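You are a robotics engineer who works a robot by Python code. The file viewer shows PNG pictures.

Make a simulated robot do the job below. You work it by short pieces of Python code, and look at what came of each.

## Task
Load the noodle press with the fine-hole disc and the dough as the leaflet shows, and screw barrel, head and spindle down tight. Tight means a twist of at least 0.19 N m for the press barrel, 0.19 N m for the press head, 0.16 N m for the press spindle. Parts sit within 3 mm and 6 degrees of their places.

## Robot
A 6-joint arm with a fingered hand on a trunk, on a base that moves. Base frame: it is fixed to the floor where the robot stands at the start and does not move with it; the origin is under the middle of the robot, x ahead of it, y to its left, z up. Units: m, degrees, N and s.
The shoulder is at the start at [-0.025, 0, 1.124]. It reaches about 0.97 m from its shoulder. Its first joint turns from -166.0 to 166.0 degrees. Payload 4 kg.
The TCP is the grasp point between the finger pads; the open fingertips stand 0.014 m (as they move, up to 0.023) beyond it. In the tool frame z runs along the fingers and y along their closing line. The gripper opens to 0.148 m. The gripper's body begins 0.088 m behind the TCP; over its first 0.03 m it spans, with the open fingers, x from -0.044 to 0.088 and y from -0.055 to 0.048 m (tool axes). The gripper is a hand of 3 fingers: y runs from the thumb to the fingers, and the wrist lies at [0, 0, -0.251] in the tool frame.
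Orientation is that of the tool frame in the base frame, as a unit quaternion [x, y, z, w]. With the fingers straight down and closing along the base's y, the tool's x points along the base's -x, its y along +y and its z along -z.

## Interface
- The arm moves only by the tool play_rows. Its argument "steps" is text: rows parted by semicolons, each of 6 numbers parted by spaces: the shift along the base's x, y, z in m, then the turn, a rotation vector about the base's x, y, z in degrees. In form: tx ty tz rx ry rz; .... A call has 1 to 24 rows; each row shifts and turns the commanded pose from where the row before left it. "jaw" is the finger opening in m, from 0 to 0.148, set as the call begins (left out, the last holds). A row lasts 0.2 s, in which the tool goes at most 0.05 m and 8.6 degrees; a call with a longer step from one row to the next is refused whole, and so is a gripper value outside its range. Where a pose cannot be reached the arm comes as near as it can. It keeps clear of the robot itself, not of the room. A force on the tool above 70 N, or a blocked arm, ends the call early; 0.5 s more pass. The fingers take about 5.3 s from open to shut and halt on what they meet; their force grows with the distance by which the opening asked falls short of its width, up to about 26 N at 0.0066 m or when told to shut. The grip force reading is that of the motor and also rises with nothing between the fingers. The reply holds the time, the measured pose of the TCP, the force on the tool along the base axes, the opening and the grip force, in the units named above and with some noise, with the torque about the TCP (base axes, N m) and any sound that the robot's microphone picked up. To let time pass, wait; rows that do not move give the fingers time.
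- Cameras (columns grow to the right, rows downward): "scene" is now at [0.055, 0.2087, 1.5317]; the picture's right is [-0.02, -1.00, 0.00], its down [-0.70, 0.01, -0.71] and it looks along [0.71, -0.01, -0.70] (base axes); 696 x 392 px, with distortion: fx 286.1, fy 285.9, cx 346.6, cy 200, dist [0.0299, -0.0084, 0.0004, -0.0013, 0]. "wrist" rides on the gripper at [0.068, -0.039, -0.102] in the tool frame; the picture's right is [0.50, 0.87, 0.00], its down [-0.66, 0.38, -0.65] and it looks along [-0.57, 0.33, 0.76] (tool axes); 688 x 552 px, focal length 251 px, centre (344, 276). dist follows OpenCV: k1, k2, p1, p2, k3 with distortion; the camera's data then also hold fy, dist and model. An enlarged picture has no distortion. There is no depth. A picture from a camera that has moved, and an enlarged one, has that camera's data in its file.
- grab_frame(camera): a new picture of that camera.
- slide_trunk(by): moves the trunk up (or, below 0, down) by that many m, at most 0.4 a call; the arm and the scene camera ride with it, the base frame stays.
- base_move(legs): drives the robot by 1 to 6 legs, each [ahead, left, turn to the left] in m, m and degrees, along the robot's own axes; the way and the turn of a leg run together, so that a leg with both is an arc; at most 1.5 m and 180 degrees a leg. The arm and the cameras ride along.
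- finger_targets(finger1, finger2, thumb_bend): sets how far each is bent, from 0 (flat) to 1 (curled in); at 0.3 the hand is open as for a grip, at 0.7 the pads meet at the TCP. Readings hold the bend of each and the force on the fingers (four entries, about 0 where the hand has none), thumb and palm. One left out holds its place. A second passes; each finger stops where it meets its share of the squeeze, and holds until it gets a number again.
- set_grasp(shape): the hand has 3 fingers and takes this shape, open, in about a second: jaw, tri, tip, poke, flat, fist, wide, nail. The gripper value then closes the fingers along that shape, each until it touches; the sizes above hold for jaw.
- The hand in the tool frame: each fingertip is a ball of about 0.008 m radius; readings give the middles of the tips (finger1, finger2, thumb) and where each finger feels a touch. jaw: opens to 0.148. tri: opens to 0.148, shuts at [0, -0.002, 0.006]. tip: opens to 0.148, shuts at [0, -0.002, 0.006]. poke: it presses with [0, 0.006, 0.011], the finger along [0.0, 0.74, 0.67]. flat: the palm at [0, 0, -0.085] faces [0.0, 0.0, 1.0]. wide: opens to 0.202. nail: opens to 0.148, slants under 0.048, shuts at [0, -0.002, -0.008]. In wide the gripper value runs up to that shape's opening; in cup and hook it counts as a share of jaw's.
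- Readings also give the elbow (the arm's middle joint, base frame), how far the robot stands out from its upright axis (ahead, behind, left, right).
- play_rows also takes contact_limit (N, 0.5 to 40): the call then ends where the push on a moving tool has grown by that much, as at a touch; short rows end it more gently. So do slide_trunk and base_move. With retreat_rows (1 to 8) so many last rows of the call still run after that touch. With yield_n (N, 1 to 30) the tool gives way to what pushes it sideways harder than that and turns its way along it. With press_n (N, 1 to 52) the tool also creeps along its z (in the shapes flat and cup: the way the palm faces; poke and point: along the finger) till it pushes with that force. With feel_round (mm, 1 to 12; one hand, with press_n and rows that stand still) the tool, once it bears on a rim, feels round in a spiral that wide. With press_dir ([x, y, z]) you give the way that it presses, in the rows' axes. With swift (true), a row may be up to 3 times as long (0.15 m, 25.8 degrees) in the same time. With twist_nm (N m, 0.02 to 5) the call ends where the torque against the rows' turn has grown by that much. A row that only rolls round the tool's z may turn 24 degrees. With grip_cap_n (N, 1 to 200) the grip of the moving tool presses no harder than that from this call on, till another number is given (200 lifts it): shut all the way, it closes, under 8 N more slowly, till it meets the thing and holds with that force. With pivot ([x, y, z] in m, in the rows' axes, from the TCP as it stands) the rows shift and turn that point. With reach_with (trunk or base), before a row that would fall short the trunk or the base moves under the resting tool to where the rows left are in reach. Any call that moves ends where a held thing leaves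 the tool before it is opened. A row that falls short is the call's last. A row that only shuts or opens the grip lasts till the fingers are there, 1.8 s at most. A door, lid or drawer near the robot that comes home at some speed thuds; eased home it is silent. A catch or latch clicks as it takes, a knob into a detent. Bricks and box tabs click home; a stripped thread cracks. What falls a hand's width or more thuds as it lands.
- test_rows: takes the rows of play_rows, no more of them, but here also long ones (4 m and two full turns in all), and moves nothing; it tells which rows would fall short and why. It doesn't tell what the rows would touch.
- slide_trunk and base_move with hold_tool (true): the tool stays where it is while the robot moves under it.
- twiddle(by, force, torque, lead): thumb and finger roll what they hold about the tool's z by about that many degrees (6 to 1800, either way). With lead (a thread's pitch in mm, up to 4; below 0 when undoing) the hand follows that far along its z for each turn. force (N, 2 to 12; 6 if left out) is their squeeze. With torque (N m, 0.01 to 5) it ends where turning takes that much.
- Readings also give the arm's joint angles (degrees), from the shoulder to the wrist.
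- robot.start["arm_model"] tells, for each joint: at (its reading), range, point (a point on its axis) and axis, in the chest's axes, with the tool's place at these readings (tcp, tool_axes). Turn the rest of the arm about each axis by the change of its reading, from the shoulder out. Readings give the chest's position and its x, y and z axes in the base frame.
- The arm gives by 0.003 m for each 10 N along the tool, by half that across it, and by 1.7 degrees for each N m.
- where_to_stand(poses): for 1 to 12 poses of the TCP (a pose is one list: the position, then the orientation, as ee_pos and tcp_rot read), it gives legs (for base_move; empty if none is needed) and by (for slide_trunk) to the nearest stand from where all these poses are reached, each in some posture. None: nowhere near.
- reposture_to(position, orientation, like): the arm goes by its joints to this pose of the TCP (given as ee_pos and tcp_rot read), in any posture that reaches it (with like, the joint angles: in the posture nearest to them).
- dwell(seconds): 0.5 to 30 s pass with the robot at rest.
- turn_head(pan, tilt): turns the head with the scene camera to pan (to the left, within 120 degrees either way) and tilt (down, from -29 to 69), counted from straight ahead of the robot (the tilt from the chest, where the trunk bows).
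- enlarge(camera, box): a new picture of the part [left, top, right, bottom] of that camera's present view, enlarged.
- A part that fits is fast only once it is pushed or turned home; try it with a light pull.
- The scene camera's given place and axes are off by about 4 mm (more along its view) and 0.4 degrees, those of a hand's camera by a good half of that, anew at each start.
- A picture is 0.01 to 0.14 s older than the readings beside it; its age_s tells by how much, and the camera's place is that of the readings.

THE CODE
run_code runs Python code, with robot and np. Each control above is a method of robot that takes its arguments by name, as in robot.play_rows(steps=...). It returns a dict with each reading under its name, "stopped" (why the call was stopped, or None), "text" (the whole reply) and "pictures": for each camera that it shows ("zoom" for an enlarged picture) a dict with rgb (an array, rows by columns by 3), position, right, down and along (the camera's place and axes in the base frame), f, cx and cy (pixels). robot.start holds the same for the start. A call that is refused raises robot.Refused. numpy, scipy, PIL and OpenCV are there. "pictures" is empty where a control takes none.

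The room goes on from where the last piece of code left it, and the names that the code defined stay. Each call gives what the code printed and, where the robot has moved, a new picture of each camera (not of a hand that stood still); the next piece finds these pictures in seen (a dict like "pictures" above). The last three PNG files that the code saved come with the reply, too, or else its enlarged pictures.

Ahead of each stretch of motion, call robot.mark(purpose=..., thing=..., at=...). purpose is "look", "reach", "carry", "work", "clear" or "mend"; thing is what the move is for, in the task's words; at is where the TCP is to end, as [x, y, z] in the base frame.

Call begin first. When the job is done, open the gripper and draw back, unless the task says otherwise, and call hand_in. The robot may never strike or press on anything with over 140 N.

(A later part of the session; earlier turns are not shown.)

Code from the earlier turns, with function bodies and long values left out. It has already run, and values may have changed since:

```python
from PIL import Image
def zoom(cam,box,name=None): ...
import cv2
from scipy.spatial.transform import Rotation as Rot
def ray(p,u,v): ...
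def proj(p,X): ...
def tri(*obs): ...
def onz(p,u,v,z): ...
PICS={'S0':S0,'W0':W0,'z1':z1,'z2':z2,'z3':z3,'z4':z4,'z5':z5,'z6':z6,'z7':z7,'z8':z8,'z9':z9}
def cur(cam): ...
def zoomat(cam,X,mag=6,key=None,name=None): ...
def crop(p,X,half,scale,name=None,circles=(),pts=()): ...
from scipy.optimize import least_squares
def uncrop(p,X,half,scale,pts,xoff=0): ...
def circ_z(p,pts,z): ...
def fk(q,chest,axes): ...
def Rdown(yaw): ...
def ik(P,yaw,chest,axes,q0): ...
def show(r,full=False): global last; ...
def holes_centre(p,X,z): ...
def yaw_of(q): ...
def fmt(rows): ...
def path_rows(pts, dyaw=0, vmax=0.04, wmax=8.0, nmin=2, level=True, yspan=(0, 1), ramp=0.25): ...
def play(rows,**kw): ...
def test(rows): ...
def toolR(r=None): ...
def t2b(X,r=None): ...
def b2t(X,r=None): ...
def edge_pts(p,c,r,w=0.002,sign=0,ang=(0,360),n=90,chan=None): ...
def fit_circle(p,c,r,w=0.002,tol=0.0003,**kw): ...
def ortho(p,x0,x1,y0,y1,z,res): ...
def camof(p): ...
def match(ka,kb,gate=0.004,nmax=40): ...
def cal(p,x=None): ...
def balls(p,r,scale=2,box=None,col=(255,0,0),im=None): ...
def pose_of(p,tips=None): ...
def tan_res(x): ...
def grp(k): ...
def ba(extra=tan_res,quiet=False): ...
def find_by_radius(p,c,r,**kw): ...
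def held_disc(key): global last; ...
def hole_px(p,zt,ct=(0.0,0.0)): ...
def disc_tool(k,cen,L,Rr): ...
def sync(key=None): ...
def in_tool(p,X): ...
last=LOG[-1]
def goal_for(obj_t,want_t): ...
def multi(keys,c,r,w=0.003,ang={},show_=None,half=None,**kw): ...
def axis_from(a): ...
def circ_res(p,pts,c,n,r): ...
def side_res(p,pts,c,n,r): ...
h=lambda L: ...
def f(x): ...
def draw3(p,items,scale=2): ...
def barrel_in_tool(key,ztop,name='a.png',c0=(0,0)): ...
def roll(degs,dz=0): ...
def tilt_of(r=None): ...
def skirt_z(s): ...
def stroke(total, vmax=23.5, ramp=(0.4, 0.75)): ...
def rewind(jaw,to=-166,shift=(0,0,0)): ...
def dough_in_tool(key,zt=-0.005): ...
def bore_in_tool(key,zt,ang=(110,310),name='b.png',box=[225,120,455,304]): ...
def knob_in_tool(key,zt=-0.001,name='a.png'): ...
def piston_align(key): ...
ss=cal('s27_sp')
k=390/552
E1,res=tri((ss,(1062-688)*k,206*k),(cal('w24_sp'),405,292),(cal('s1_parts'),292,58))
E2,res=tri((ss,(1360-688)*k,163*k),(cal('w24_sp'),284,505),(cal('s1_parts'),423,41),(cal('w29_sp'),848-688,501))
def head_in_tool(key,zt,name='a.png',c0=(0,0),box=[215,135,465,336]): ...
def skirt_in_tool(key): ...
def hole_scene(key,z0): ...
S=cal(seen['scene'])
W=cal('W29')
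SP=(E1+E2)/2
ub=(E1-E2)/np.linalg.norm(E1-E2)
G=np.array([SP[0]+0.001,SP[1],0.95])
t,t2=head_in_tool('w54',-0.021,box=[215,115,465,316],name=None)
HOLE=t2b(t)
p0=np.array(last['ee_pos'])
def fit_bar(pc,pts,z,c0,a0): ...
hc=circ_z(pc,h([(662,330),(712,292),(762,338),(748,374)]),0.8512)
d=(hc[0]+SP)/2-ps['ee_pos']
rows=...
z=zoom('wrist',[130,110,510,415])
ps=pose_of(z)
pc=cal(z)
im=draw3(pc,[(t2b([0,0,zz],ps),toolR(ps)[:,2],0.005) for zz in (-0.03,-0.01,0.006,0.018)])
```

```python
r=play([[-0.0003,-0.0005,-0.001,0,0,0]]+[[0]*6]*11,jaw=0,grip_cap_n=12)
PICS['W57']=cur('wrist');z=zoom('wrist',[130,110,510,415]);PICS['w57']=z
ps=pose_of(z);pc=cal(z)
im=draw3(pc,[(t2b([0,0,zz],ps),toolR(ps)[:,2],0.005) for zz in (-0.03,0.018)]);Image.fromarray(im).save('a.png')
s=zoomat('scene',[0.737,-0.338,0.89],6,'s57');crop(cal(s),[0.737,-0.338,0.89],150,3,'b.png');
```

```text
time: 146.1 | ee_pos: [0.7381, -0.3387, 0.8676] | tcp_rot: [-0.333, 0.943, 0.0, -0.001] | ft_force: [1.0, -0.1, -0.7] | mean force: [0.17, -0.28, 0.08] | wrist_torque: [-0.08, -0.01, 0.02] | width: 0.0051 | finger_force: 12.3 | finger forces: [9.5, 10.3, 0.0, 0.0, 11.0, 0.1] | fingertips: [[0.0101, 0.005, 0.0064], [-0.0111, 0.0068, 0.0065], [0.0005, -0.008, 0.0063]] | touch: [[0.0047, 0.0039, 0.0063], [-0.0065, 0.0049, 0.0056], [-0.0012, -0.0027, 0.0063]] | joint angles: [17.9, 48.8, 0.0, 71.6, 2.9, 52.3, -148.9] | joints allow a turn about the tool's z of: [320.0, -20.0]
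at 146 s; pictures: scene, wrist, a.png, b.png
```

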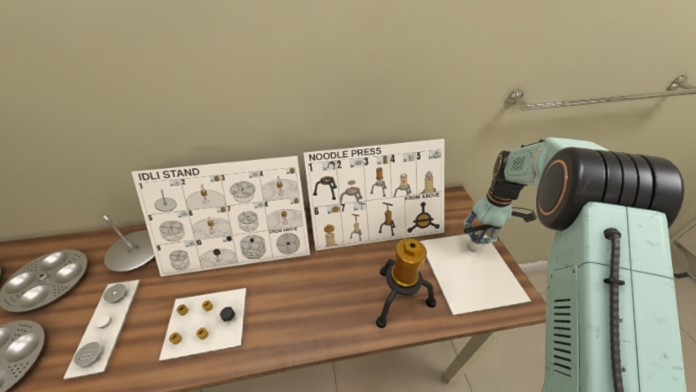

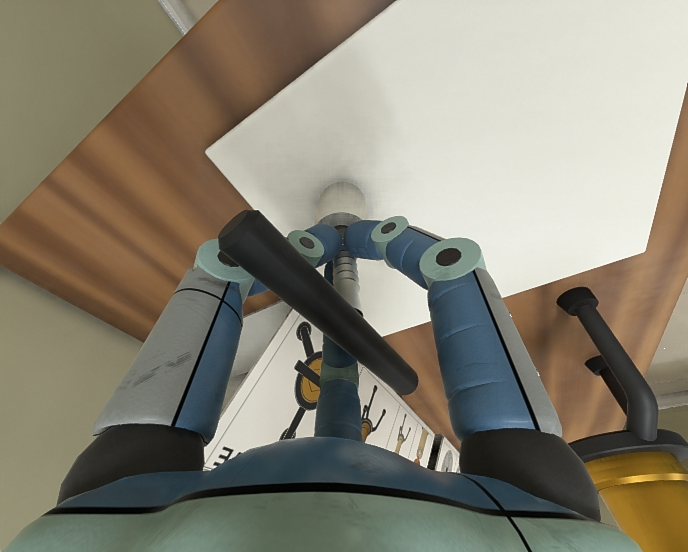

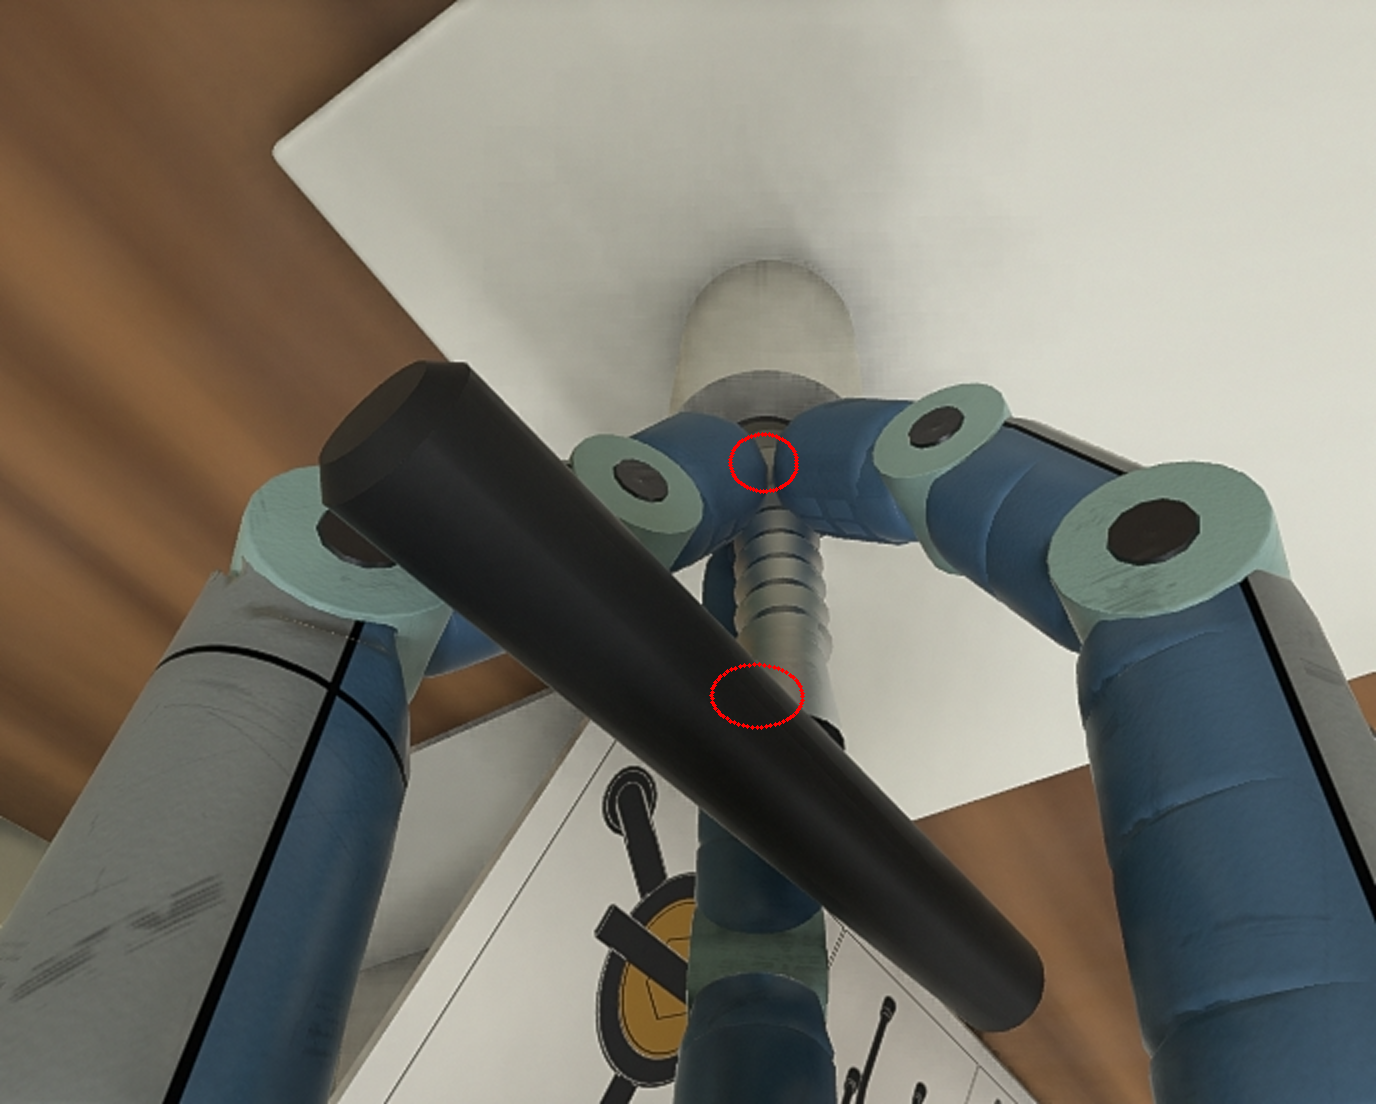

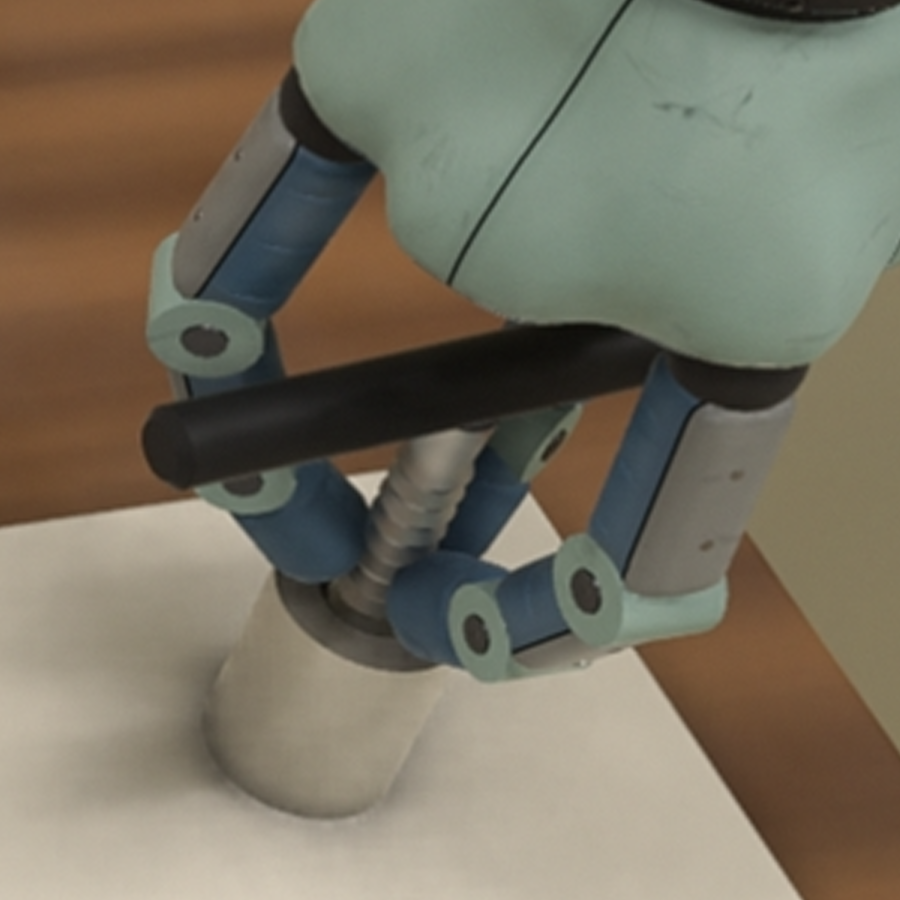

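```python
robot.mark(purpose='carry',thing='press spindle',at=[0.584,-0.087,1.085])
r=play([[0,0,0.003,0,0,0]]+[[0,0,0.005,0,0,0]]*10,contact_limit=7)
PICS['W58']=cur('wrist');z=zoom('wrist',[130,110,510,415]);PICS['w58']=z
ps=pose_of(z);pc=cal(z)
im=draw3(pc,[(t2b([0,0,zz],ps),toolR(ps)[:,2],0.005) for zz in (0.055,)]);Image.fromarray(im).save('a.png')
s=zoomat('scene',[0.737,-0.338,0.905],6,'s58');crop(cal(s),[0.737,-0.338,0.905],150,3,'b.png');
```

```text
time: 148.8 | ee_pos: [0.7394, -0.3382, 0.9233] | tcp_rot: [-0.333, 0.943, 0.001, 0.0] | ft_force: [0.3, 0.4, -1.4] | wrist_torque: [0.0, 0.01, -0.03] | width: 0.0051 | finger_force: 12.0 | finger forces: [10.0, 10.7, 0.0, 0.0, 10.2, 0.0] | fingertips: [[0.0101, 0.005, 0.0064], [-0.0111, 0.0068, 0.0065], [0.0005, -0.008, 0.0063]] | touch: [[0.0052, 0.005, 0.006], [-0.0056, 0.0051, 0.0057], [-0.0006, -0.0031, 0.0062]] | joint angles: [18.0, 44.2, 0.0, 71.0, 2.7, 57.5, -148.7] | joints allow a turn about the tool's z of: [320.0, -20.0]
at 149 s; pictures: scene, wrist, a.png, b.png
```

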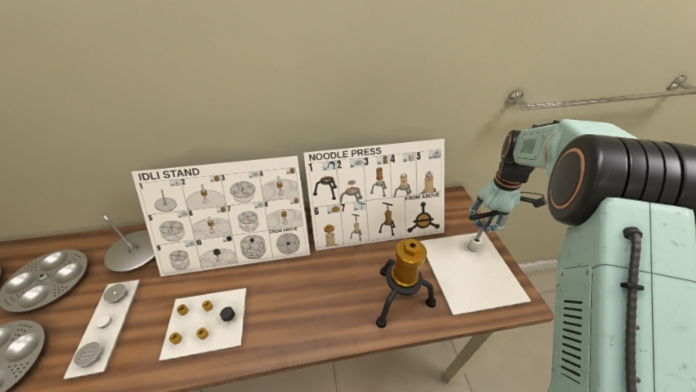

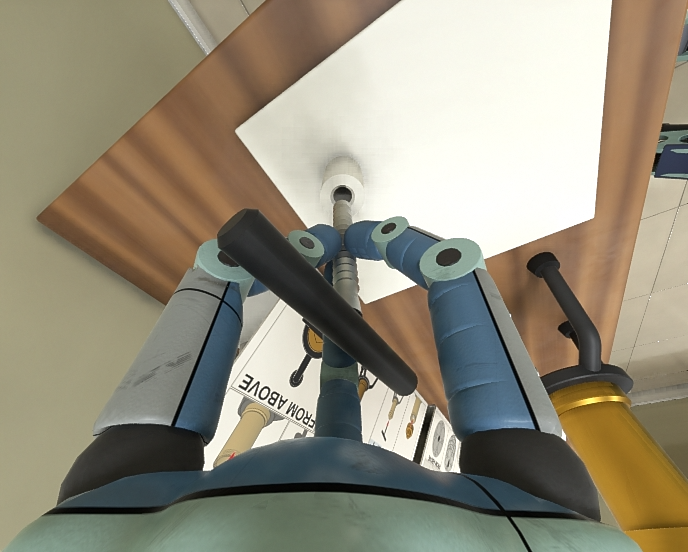

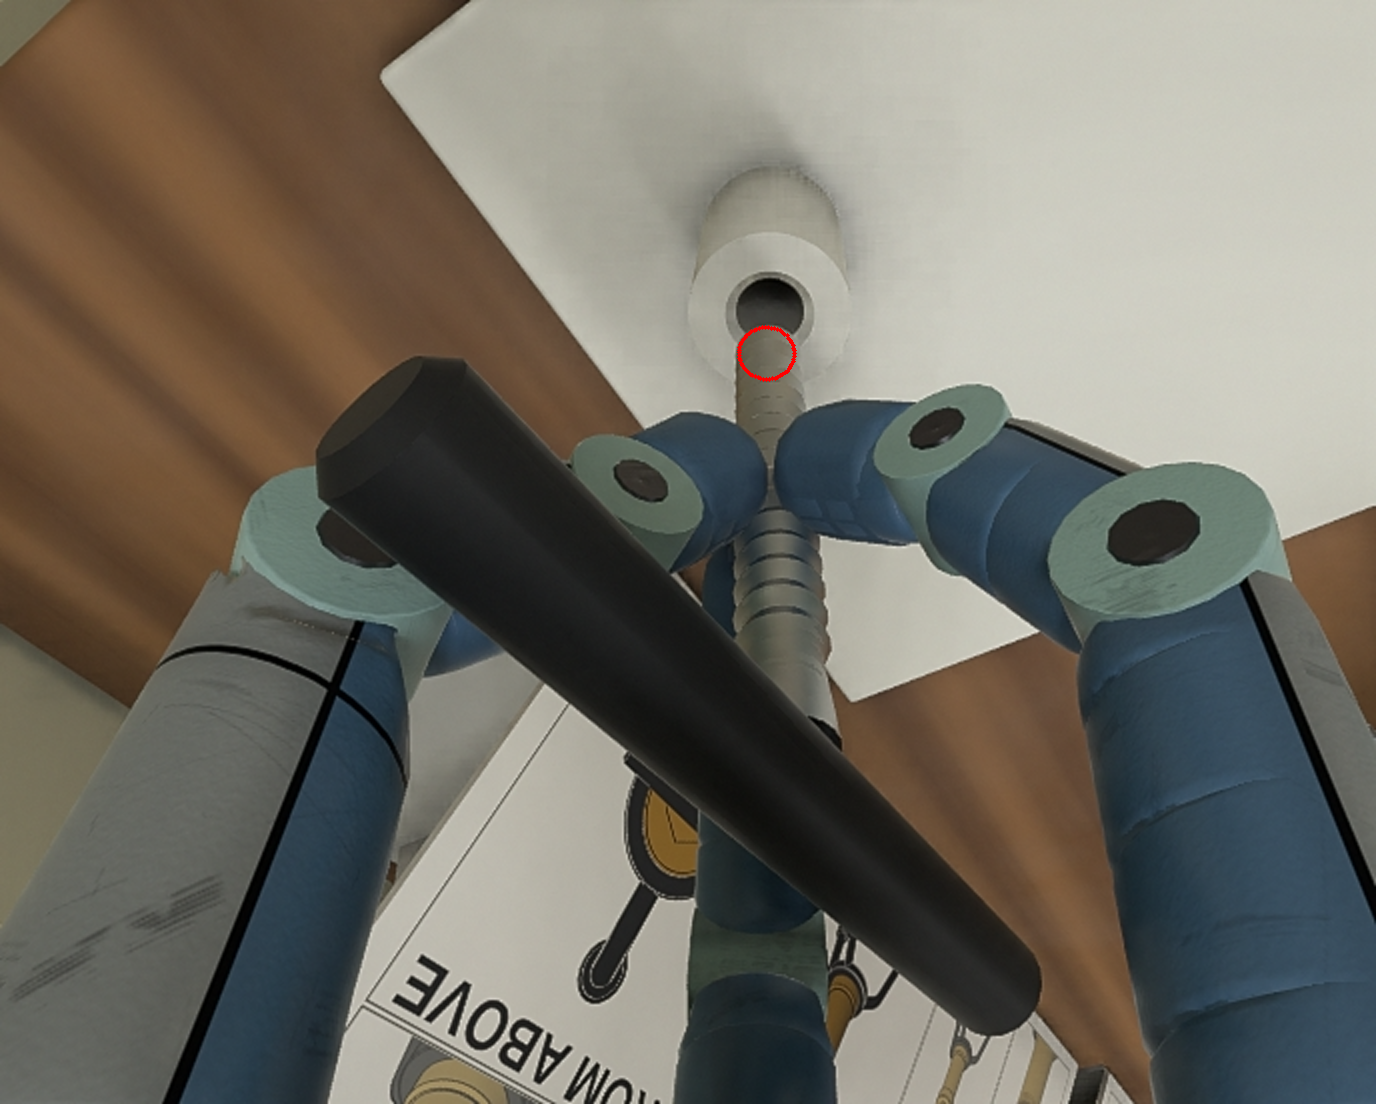

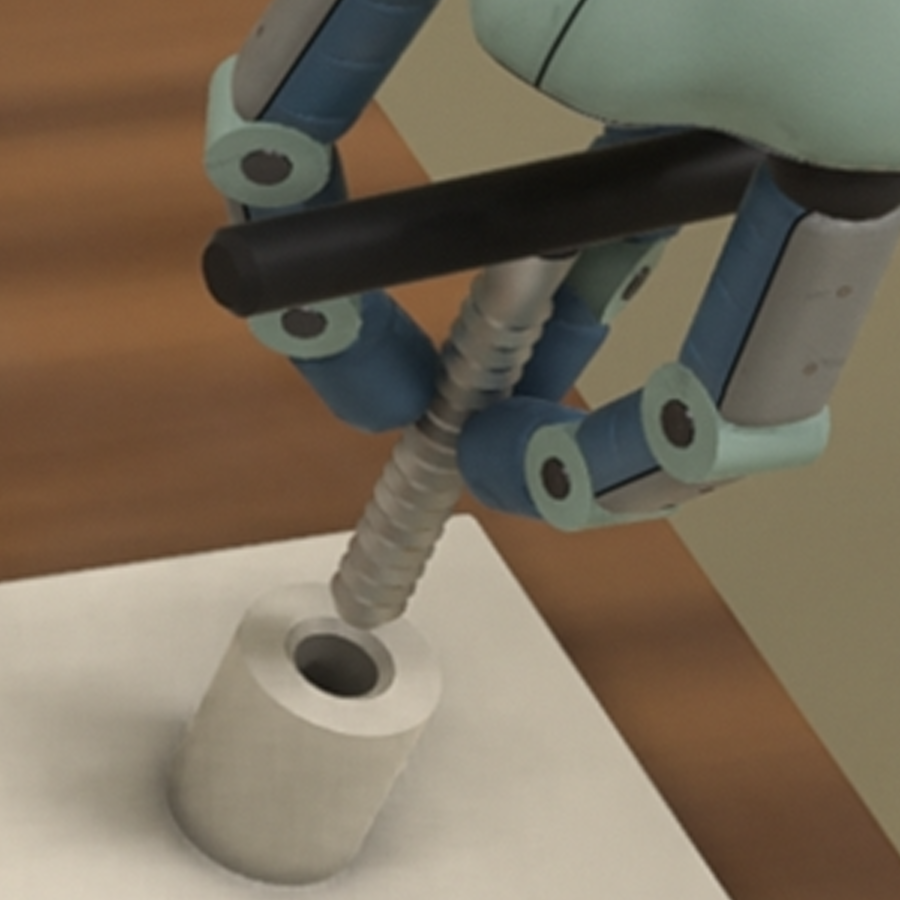

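```python
def tool_cam(k):
    p=cal(k);ps=pose_of(k);q=dict(p);R=toolR(ps)
    q.update(position=b2t(p['position'],ps),right=p['right']@R,down=p['down']@R,along=p['along']@R);return q
def bar_pts(p):
    im=p['rgb'].astype(float);m=((im.max(2)<75)&(abs(im[...,2]-im[...,0])<14)).astype(np.uint8)
    m=cv2.morphologyEx(m,cv2.MORPH_OPEN,np.ones((5,5),np.uint8));return m
def fit_spindle(k,near,far,sides,shaft,half=None,grip=None):
    q=tool_cam(k)
    def geo(x):
        n=axis_from(x[2:4]);g=np.array([x[0],x[1],0.006]);c=g+n*(x[4]-0.006)/n[2]
        a=np.radians(x[5]);u=np.array([np.cos(a),np.sin(a),0]);u-=n*(u@n);u/=np.linalg.norm(u);return n,g,c,u
    def along(pt,c,u):
        o,d=ray(q,*pt);return np.linalg.lstsq(np.stack([u,-d],1),o-c,rcond=None)[0][0]
    def f(x):
        n,g,c,u=geo(x)
        return np.r_[side_res(q,h(near+far+sides),c,u,x[7]),[along(p_,c,u)-x[6] for p_ in h(near)],[0.3*(along(p_,c,u)+x[6]) for p_ in h(far)],
            *[side_res(q,h([p_[:2]]),g,n,p_[2]) for p_ in shaft],(x[7]-0.0068),(x[6]-0.053)*0.5,(np.array(x[:2])-grip)*0.5]*1000
    s=least_squares(f,[0,0,0,0,-0.04,-60,0.053,0.0068],x_scale=[.001,.001,.02,.02,.001,1,.001,.0002]);print(s.x,s.fun.round(2));return s.x
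x56=fit_spindle('w56',[(293,403),(449,278)],[(925,1018),(998,962)],[(500,617),(650,518)],[(722,470,0.0058),(803,470,0.0058)],grip=np.array([0.0007,-0.0003]))
x58=fit_spindle('w58',[(319,499),(466,361)],[(968,1023),(1037,968)],[(520,663),(880,796)],[(737,362,0.0058),(801,362,0.0058),(830,640,0.0058)],grip=np.array([-0.0005,0.002]))
print('lean deg',np.degrees(x58[2:4]),np.degrees(x56[2:4]))
ps=pose_of('w58');sc=cal('s58')
tp=uncrop(sc,[0.737,-0.338,0.905],150,3,[(368,600),(340,657)])
g=t2b([x58[0],x58[1],0.006],ps);nb=toolR(ps)@axis_from(x58[2:4]);o,d=ray(sc,*tp[0]);a=np.linalg.lstsq(np.stack([nb,-d],1),o-g,rcond=None)[0];print('tip along',a[0],g+a[0]*nb-(o+a[1]*d),onz(sc,*tp[1],0.8512))
```

```text
[  0.001   -0.0005   0.0008  -0.0252  -0.0411 -59.1079   0.0534   0.0066] [-0.09 -0.08 -0.54 -0.38  0.51  0.39  0.01  0.09  0.46 -0.5   0.08  0.13
 -0.19  0.22  0.17 -0.09]
[ -0.0003   0.0027   0.0008  -0.0461  -0.0422 -62.6417   0.0529   0.0065] [ 0.25  0.31 -0.74 -0.5   0.17  0.23 -0.02 -0.09  0.57 -0.87 -0.17  0.01
 -0.39 -0.29 -0.04  0.12  0.36]
lean deg [ 0.0437 -2.6424] [ 0.0443 -1.4464]
tip along 0.05163095568454366 [ 0.0003  0.0004 -0.    ] [ 0.7373 -0.3378  0.8512]
at 149 s; pictures: none, as the robot has not moved
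```

```python
p0=np.array(last['ee_pos']);G=np.array([0.5842,-0.0872,1.112])
rows=path_rows([p0+[0,0,0.04],[p0[0]-0.03,p0[1]+0.045,1.14],[G[0]+0.006,G[1]-0.01,1.135],G],dyaw=85-yaw_of(last['tcp_rot']),vmax=0.033,yspan=(0.1,0.98),ramp=0.3,level=False)
print((p0+np.cumsum(rows[:,:3],0)).round(3));t=test(rows)
assert t.startswith('every')
r=play(rows);print(tilt_of())
def tip_look(key):
    z=zoom('wrist',[284,150,399,242]);PICS[key]=z;q=tool_cam(key)
    zt=last['ee_pos'][2]-1.0378;c,r_,sd,n=fit_circle(q,[0,0,zt],0.0065,w=0.003,sign=1,ang=(-110,50));print('hole in tool',c,r_,sd,n)
    im=draw3(q,[(c,np.array([0,0,1.]),r_),(np.array([0,0,0.057]),np.array([0,0,1.]),0.0058)],1.6);Image.fromarray(im).save('a.png')
    s=zoomat('scene',[0.584,-0.087,1.06],6,key+'s');crop(cal(s),[0.5827,-0.0872,1.05],70,7,'b.png',pts=[[0.5827,-0.0872,zz] for zz in (1.038,1.048,1.058,1.068,1.078,1.088)])
tip_look('w59')
```

```text
[[ 0.739 -0.338  0.926]
 [ 0.739 -0.338  0.934]
 [ 0.738 -0.337  0.947]
 [ 0.737 -0.334  0.965]
 [ 0.734 -0.33   0.988]
 [ 0.73  -0.324  1.017]
 [ 0.725 -0.317  1.047]
 [ 0.719 -0.307  1.076]
 [ 0.709 -0.291  1.102]
 [ 0.695 -0.27   1.12 ]
 [ 0.68  -0.244  1.132]
 [ 0.664 -0.218  1.137]
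 [ 0.647 -0.191  1.137]
 [ 0.631 -0.164  1.136]
 [ 0.616 -0.139  1.133]
 [ 0.603 -0.119  1.13 ]
 [ 0.594 -0.104  1.125]
 [ 0.588 -0.093  1.119]
 [ 0.585 -0.088  1.114]
 [ 0.584 -0.087  1.112]]
TEST every row is in reach
fingertips at the last pose, as now bent (base frame): [[0.577, -0.097, 1.105], [0.577, -0.076, 1.105], [0.591, -0.088, 1.105]]
time: 153.3 | ee_pos: [0.583, -0.0879, 1.1112] | tcp_rot: [-0.676, 0.737, 0.0, 0.004] | ft_force: [0.1, 0.2, -1.2] | wrist_torque: [0.01, -0.01, 0.01] | width: 0.0051 | finger_force: 12.0 | finger forces: [10.9, 11.4, 0.0, 0.0, 9.8, 0.0] | fingertips: [[0.0107, 0.0062, 0.0059], [-0.0111, 0.0068, 0.0065], [0.0005, -0.008, 0.0063]] | touch: [[0.0051, 0.0047, 0.0062], [-0.0059, 0.0057, 0.006], [-0.001, -0.0031, 0.0061]] | joint angles: [-7.9, 4.7, 0.0, 104.2, -0.9, 63.1, -167.2] | joints allow a turn about the tool's z of: [340.0, 0.0]
[ 0.31 -0.34]
hole in tool [-0.0009 -0.0003  0.0734] 0.00647 2e-05 90
at 153 s; pictures: scene, wrist, a.png, b.png
```

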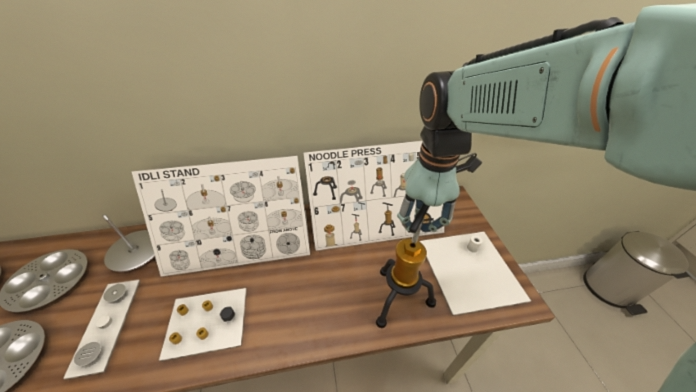

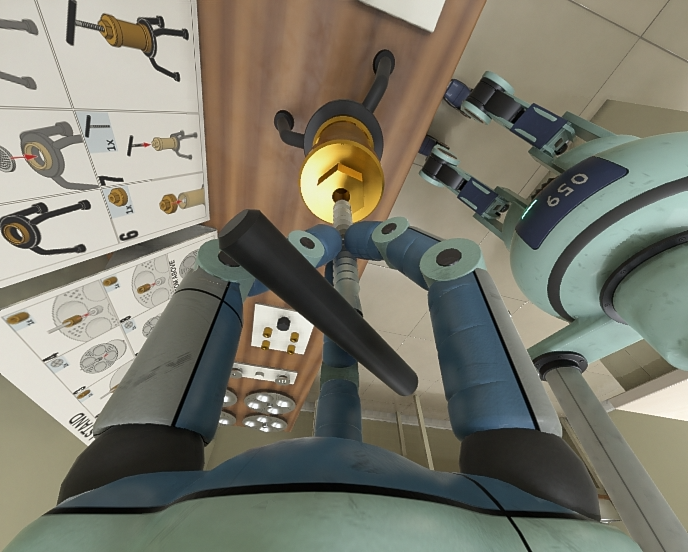

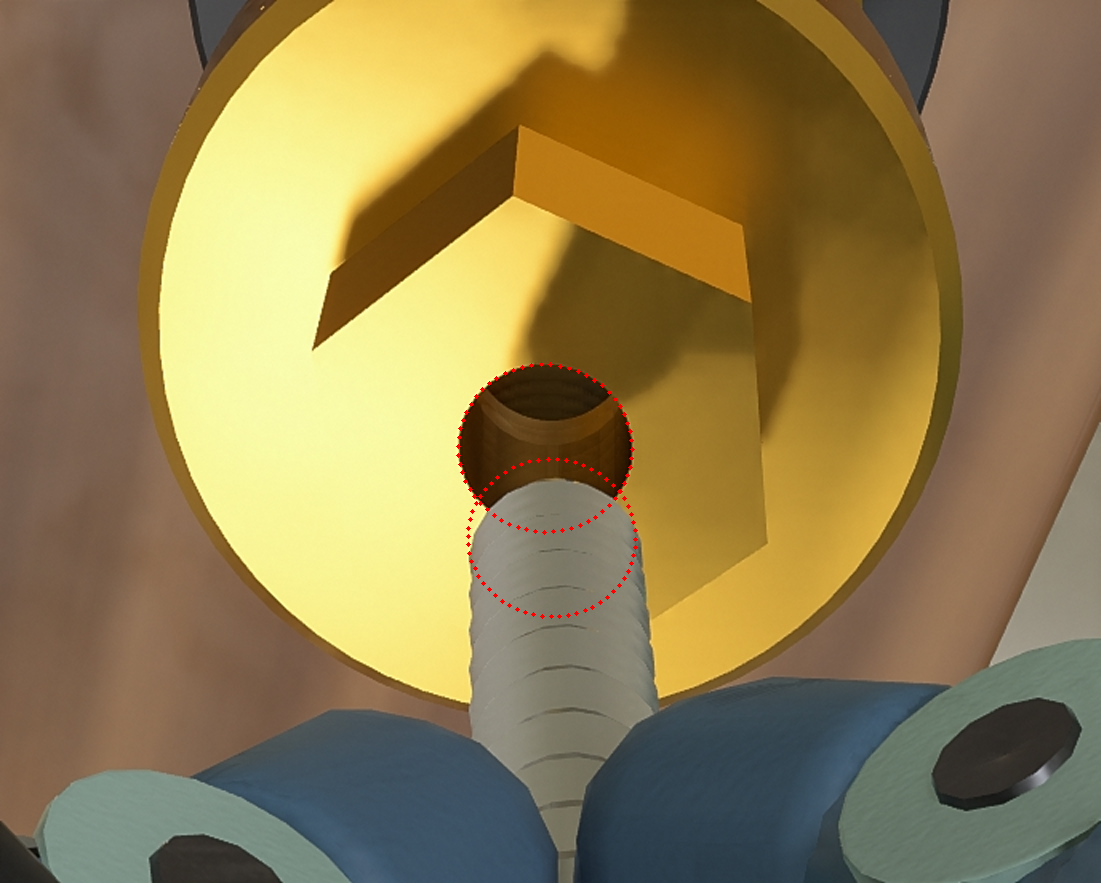

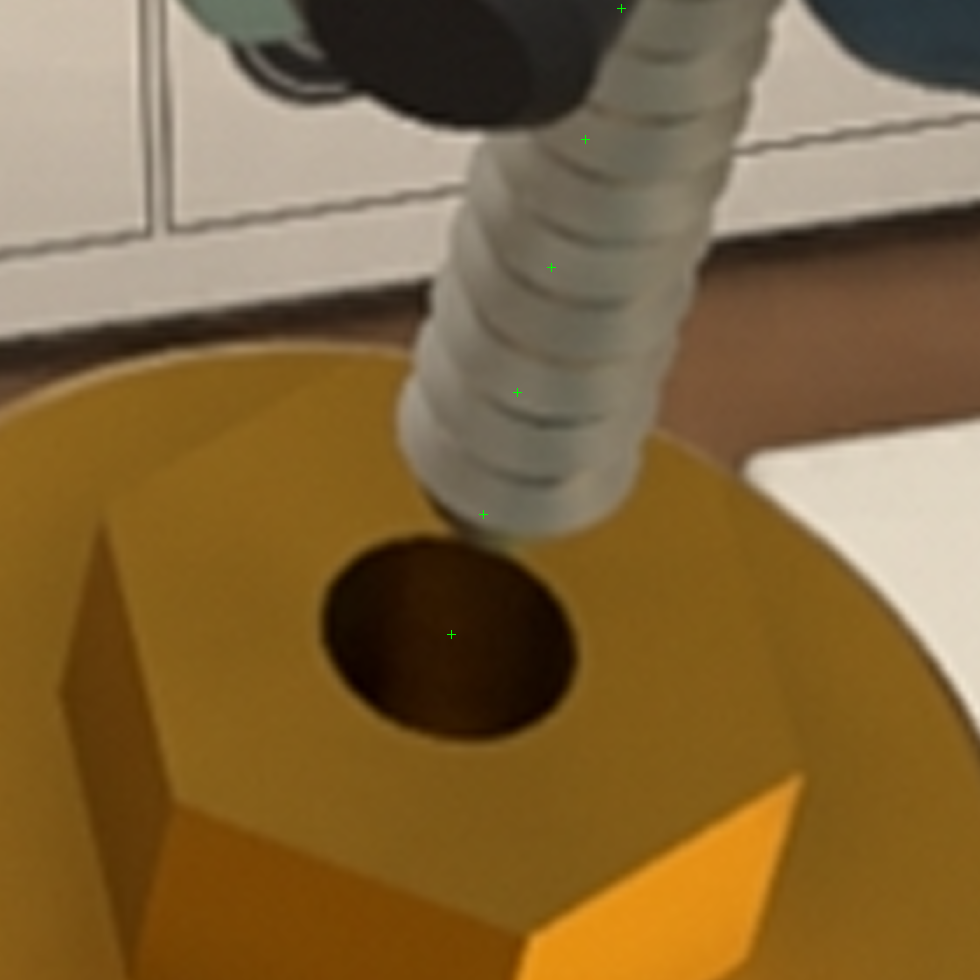

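```python
r=play([[0.0004,0.0002,-0.003,-0.1,0.15,0],[0.0005,0.0002,-0.005,-0.15,0.2,0],[0,0,-0.004,0,0,0]]);print(tilt_of())
tip_look('w60')
```

```text
time: 154.4 | ee_pos: [0.5847, -0.0873, 1.0976] | tcp_rot: [-0.675, 0.737, 0.0, -0.003] | ft_force: [0.0, -0.5, -0.6] | wrist_torque: [0.0, 0.02, 0.01] | width: 0.0051 | finger_force: 11.6 | finger forces: [10.5, 11.5, 0.0, 0.0, 9.8, 0.1] | fingertips: [[0.0107, 0.0062, 0.0059], [-0.0111, 0.0068, 0.0065], [0.0005, -0.008, 0.0063]] | touch: [[0.0037, 0.0053, 0.0063], [-0.0075, 0.0053, 0.0059], [-0.0017, -0.0028, 0.0055]] | joint angles: [-8.2, 6.0, 0.0, 104.8, -1.5, 61.9, -166.6] | joints allow a turn about the tool's z of: [340.0, 0.0]
[-0.23  0.25]
hole in tool [-0.0006 -0.      0.0598] 0.00644 2e-05 90
at 154 s; pictures: scene, wrist, a.png, b.png
```

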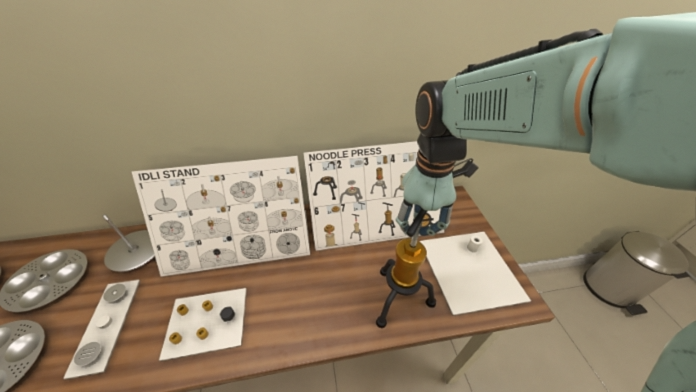

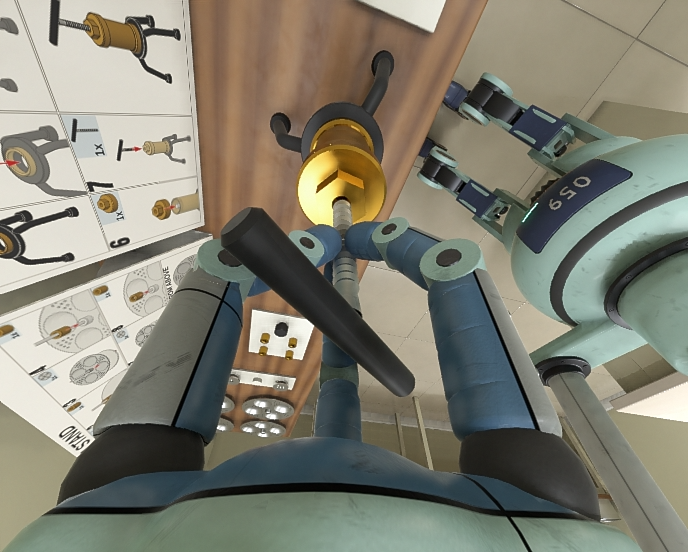

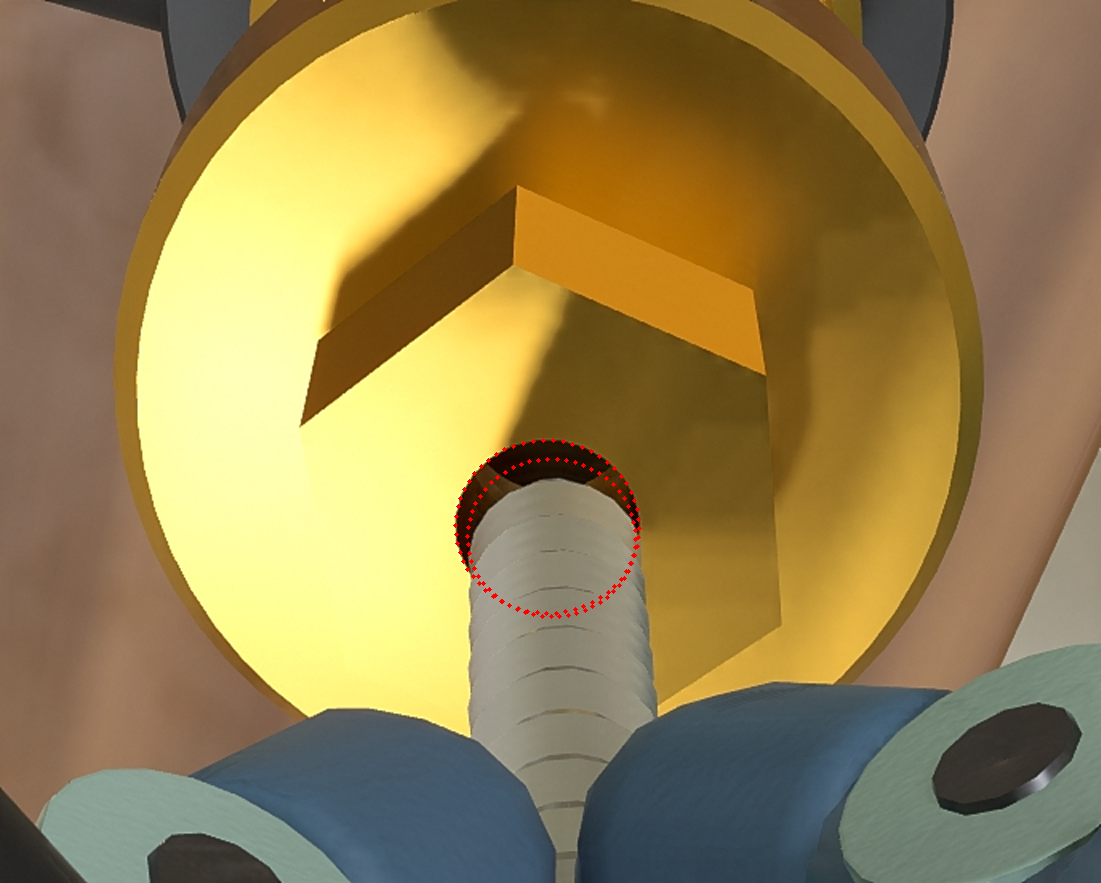

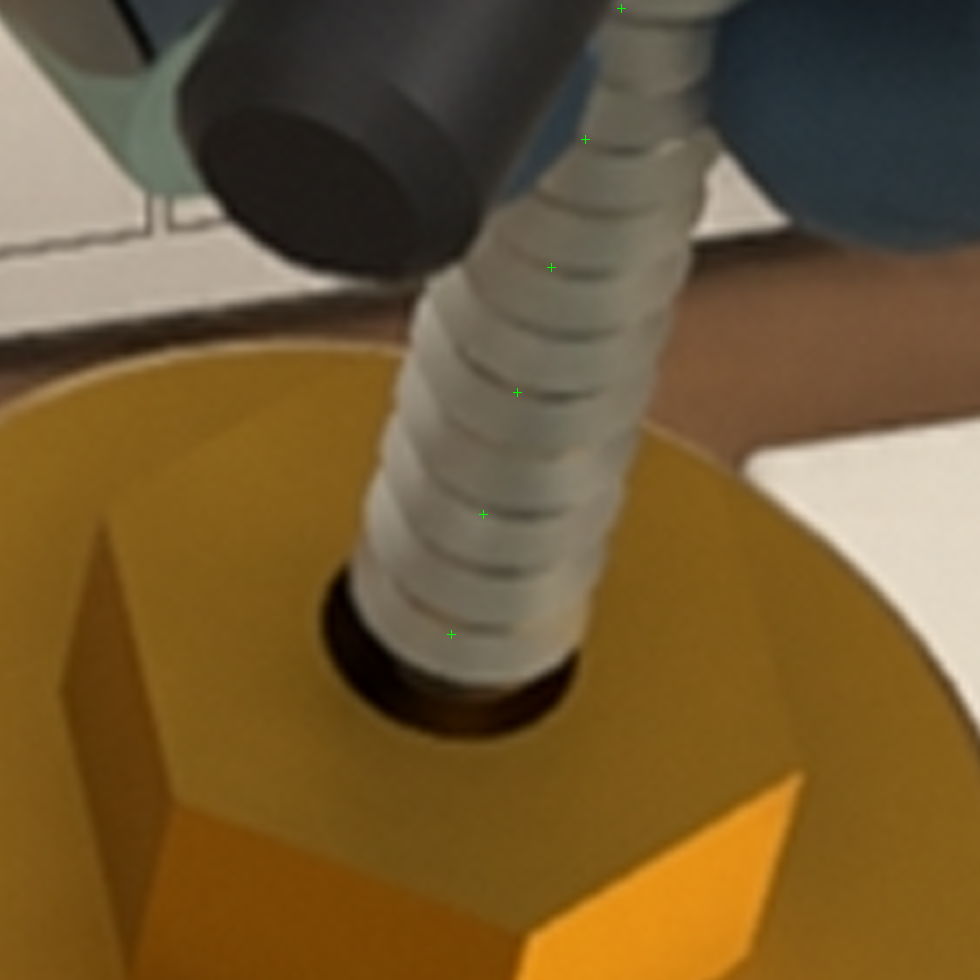

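```python
r=play([[0.0004,0.0003,-0.002,0,0,0]]+[[0,0,-0.002,0,0,0]]*3+[[0.0003,0,-0.002,0,0,0]]*4+[[0,0,-0.002,0,0,0]]*7,contact_limit=4.5);print(tilt_of())
tip_look('w61')
```

```text
time: 155.8 | ee_pos: [0.586, -0.0881, 1.0925] | tcp_rot: [-0.675, 0.737, -0.001, -0.002] | ft_force: [1.9, -3.9, -1.6] | wrist_torque: [-0.03, -0.02, -0.02] | width: 0.0058 | finger_force: 11.8 | finger forces: [11.7, 11.5, 0.0, 0.0, 11.2, 0.0] | fingertips: [[0.0105, 0.0054, 0.0056], [-0.0115, 0.0065, 0.0046], [-0.0003, -0.0093, 0.0055]] | touch: [[0.0045, 0.0037, 0.0056], [-0.0064, 0.0052, 0.0054], [-0.0016, -0.0039, 0.0062]] | joint angles: [-8.2, 6.4, 0.0, 105.0, -1.5, 61.2, -166.5] | joints allow a turn about the tool's z of: [340.0, 0.0] | stopped in row 5: the force on the tool changed by as much as was asked; the commanded pose now lies on the row's line, as far along as the tool got
[-0.24  0.09]
hole in tool [-0.0003  0.0018  0.0547] 0.00641 2e-05 90
at 156 s; pictures: scene, wrist, a.png, b.png
```

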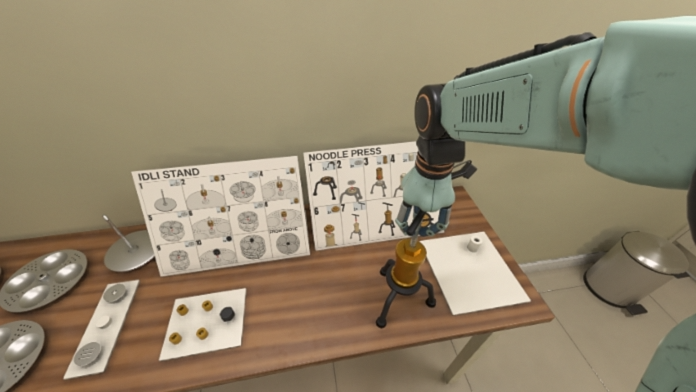

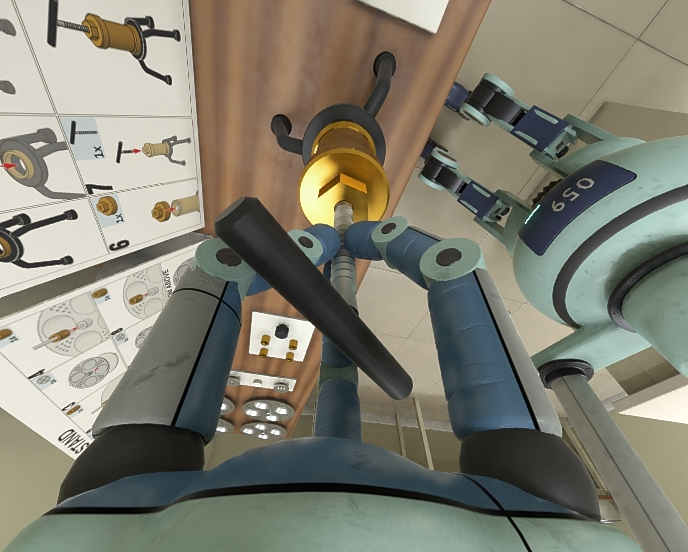

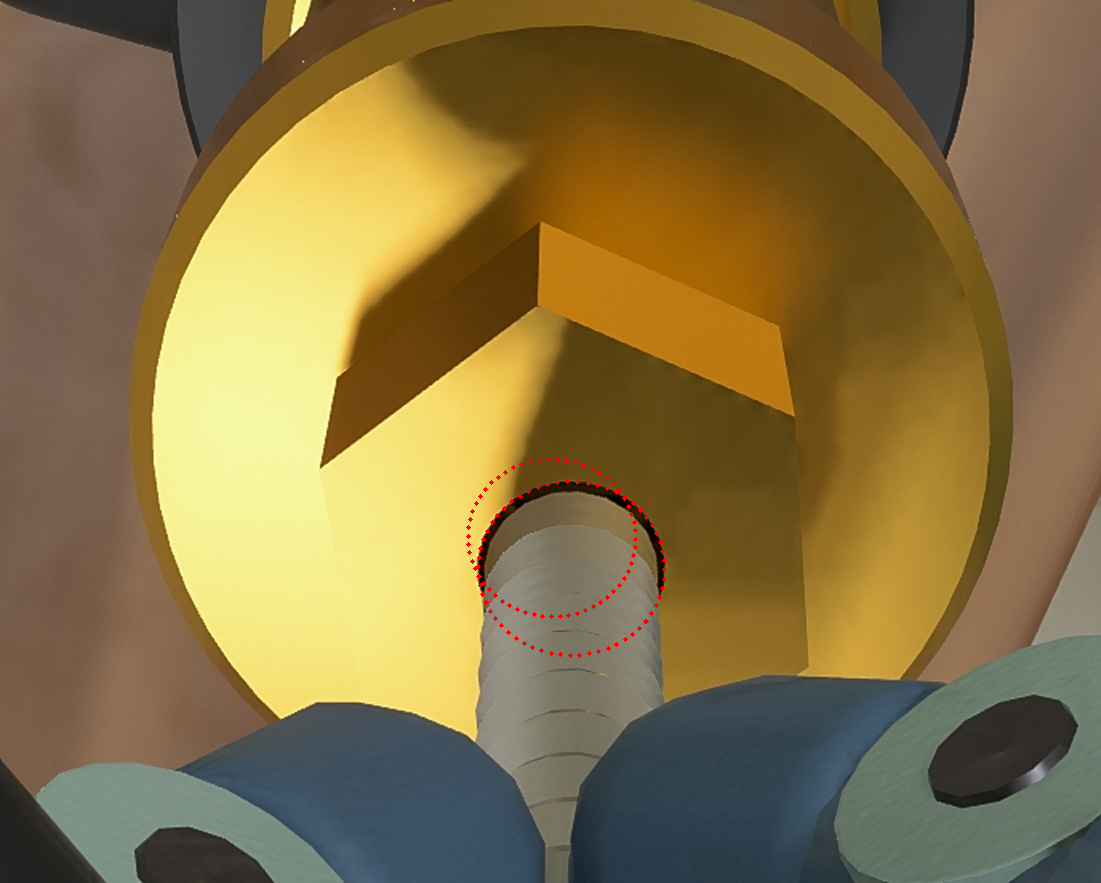

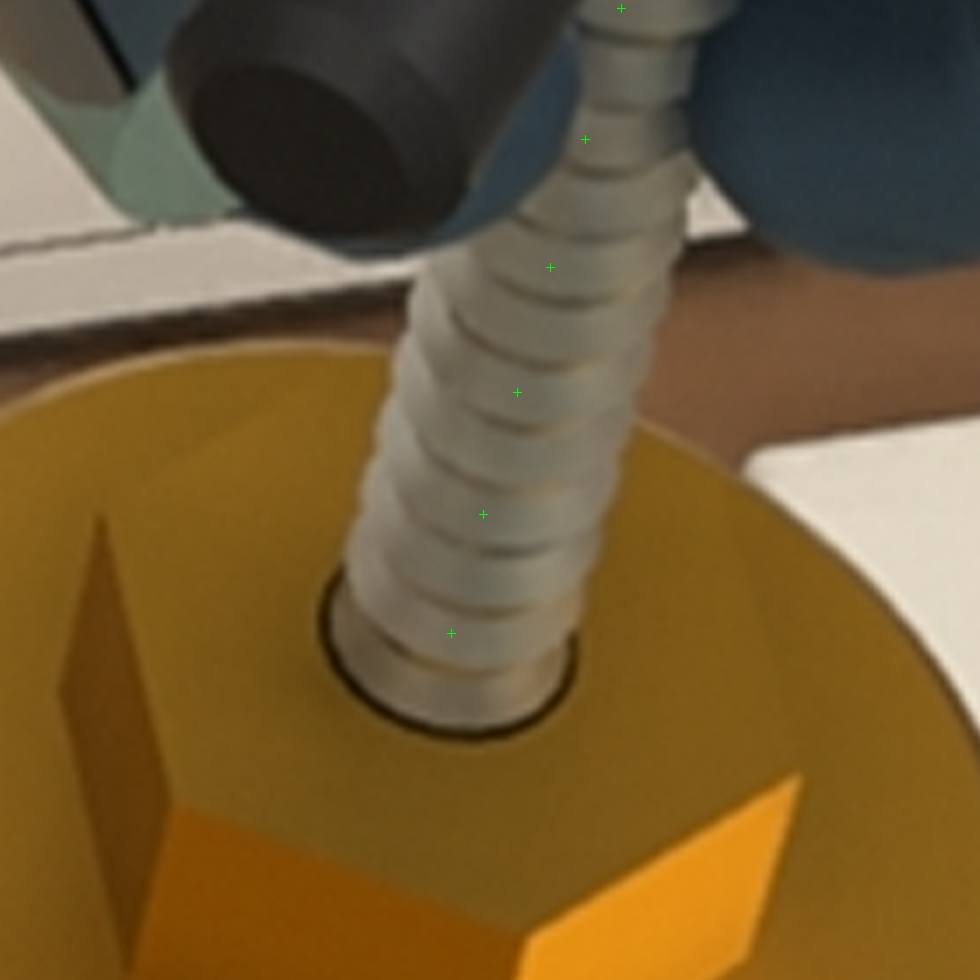

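```python
def orbit(degs,piv_t,lead=0.0,shift=(0,0)):
    pv=toolR()@np.array([piv_t[0],piv_t[1],0]);pv[2]=0;rows=[];a=0;prev=np.zeros(3)
    for d in degs:
        a+=d;cur_=pv-Rot.from_euler('z',-a,degrees=True).apply(pv);st=cur_-prev;prev=cur_
        rows.append([st[0],st[1],-lead*d/360,0,0,-d])
    rows[0][0]+=shift[0];rows[0][1]+=shift[1];return rows
def grip_centre():
    T=np.array(last['touch'])[:,:2];F=np.array(last['fingertips'])[:,:2]
    return least_squares(lambda c:np.linalg.norm(T-c,axis=1)-0.0058,[0,0]).x
def spin_look(key):
    z=zoom('wrist',[254,130,426,268]);PICS[key]=z;q=tool_cam(key)
    zt=last['ee_pos'][2]-1.0378+0.016
    c,sd,n=find_by_radius(q,[0,0,zt],0.0311,w=0.0014,ang=(-120,60));print('head in tool',c,sd,n,'grip',grip_centre() if 'touch' in last and all(len(t)==3 for t in last['touch']) else None,'tilt',tilt_of())
    s=zoomat('scene',[0.584,-0.087,1.0],3,key+'s');crop(cal(s),[0.5827,-0.0872,1.0],190,2.4,'b.png')
    zoom('wrist',[130,110,510,415],'a.png');return c
robot.mark(purpose='work',thing='press spindle',at=[0.585,-0.088,1.07])
spin_look('w61b')
r=play(orbit(stroke(165,20),(-0.0013,0.0017),0.005,(0.0003,-0.0008)),press_n=3,twist_nm=0.18)
spin_look('w62');
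```

```text
head in tool [ 0.0023 -0.0001  0.0656] 8e-05 68 grip [-0.0013  0.0021] tilt [-0.24  0.09]
time: 158.2 | ee_pos: [0.5804, -0.0856, 1.0904] | tcp_rot: [0.643, 0.766, 0.001, 0.0] | ft_force: [-0.6, -1.9, -0.2] | wrist_torque: [0.01, 0.0, 0.02] | width: 0.006 | finger_force: 12.3 | finger forces: [11.3, 12.8, 0.0, 0.0, 10.3, 0.0] | fingertips: [[0.0102, 0.0053, 0.005], [-0.0103, 0.0075, 0.005], [-0.0002, -0.0079, 0.0064]] | touch: [[0.0053, 0.0042, 0.0047], [-0.0057, 0.0054, 0.0057], [-0.001, -0.0029, 0.0061]] | joint angles: [-8.4, 5.7, 0.0, 106.4, -1.3, 60.2, -1.4] | joints allow a turn about the tool's z of: [170.0, -170.0]
head in tool [0.0023 0.0002 0.0633] 9e-05 73 grip [-0.0004  0.0029] tilt [ 0.09 -0.07]
at 158 s; pictures: scene, wrist, b.png, a.png
```

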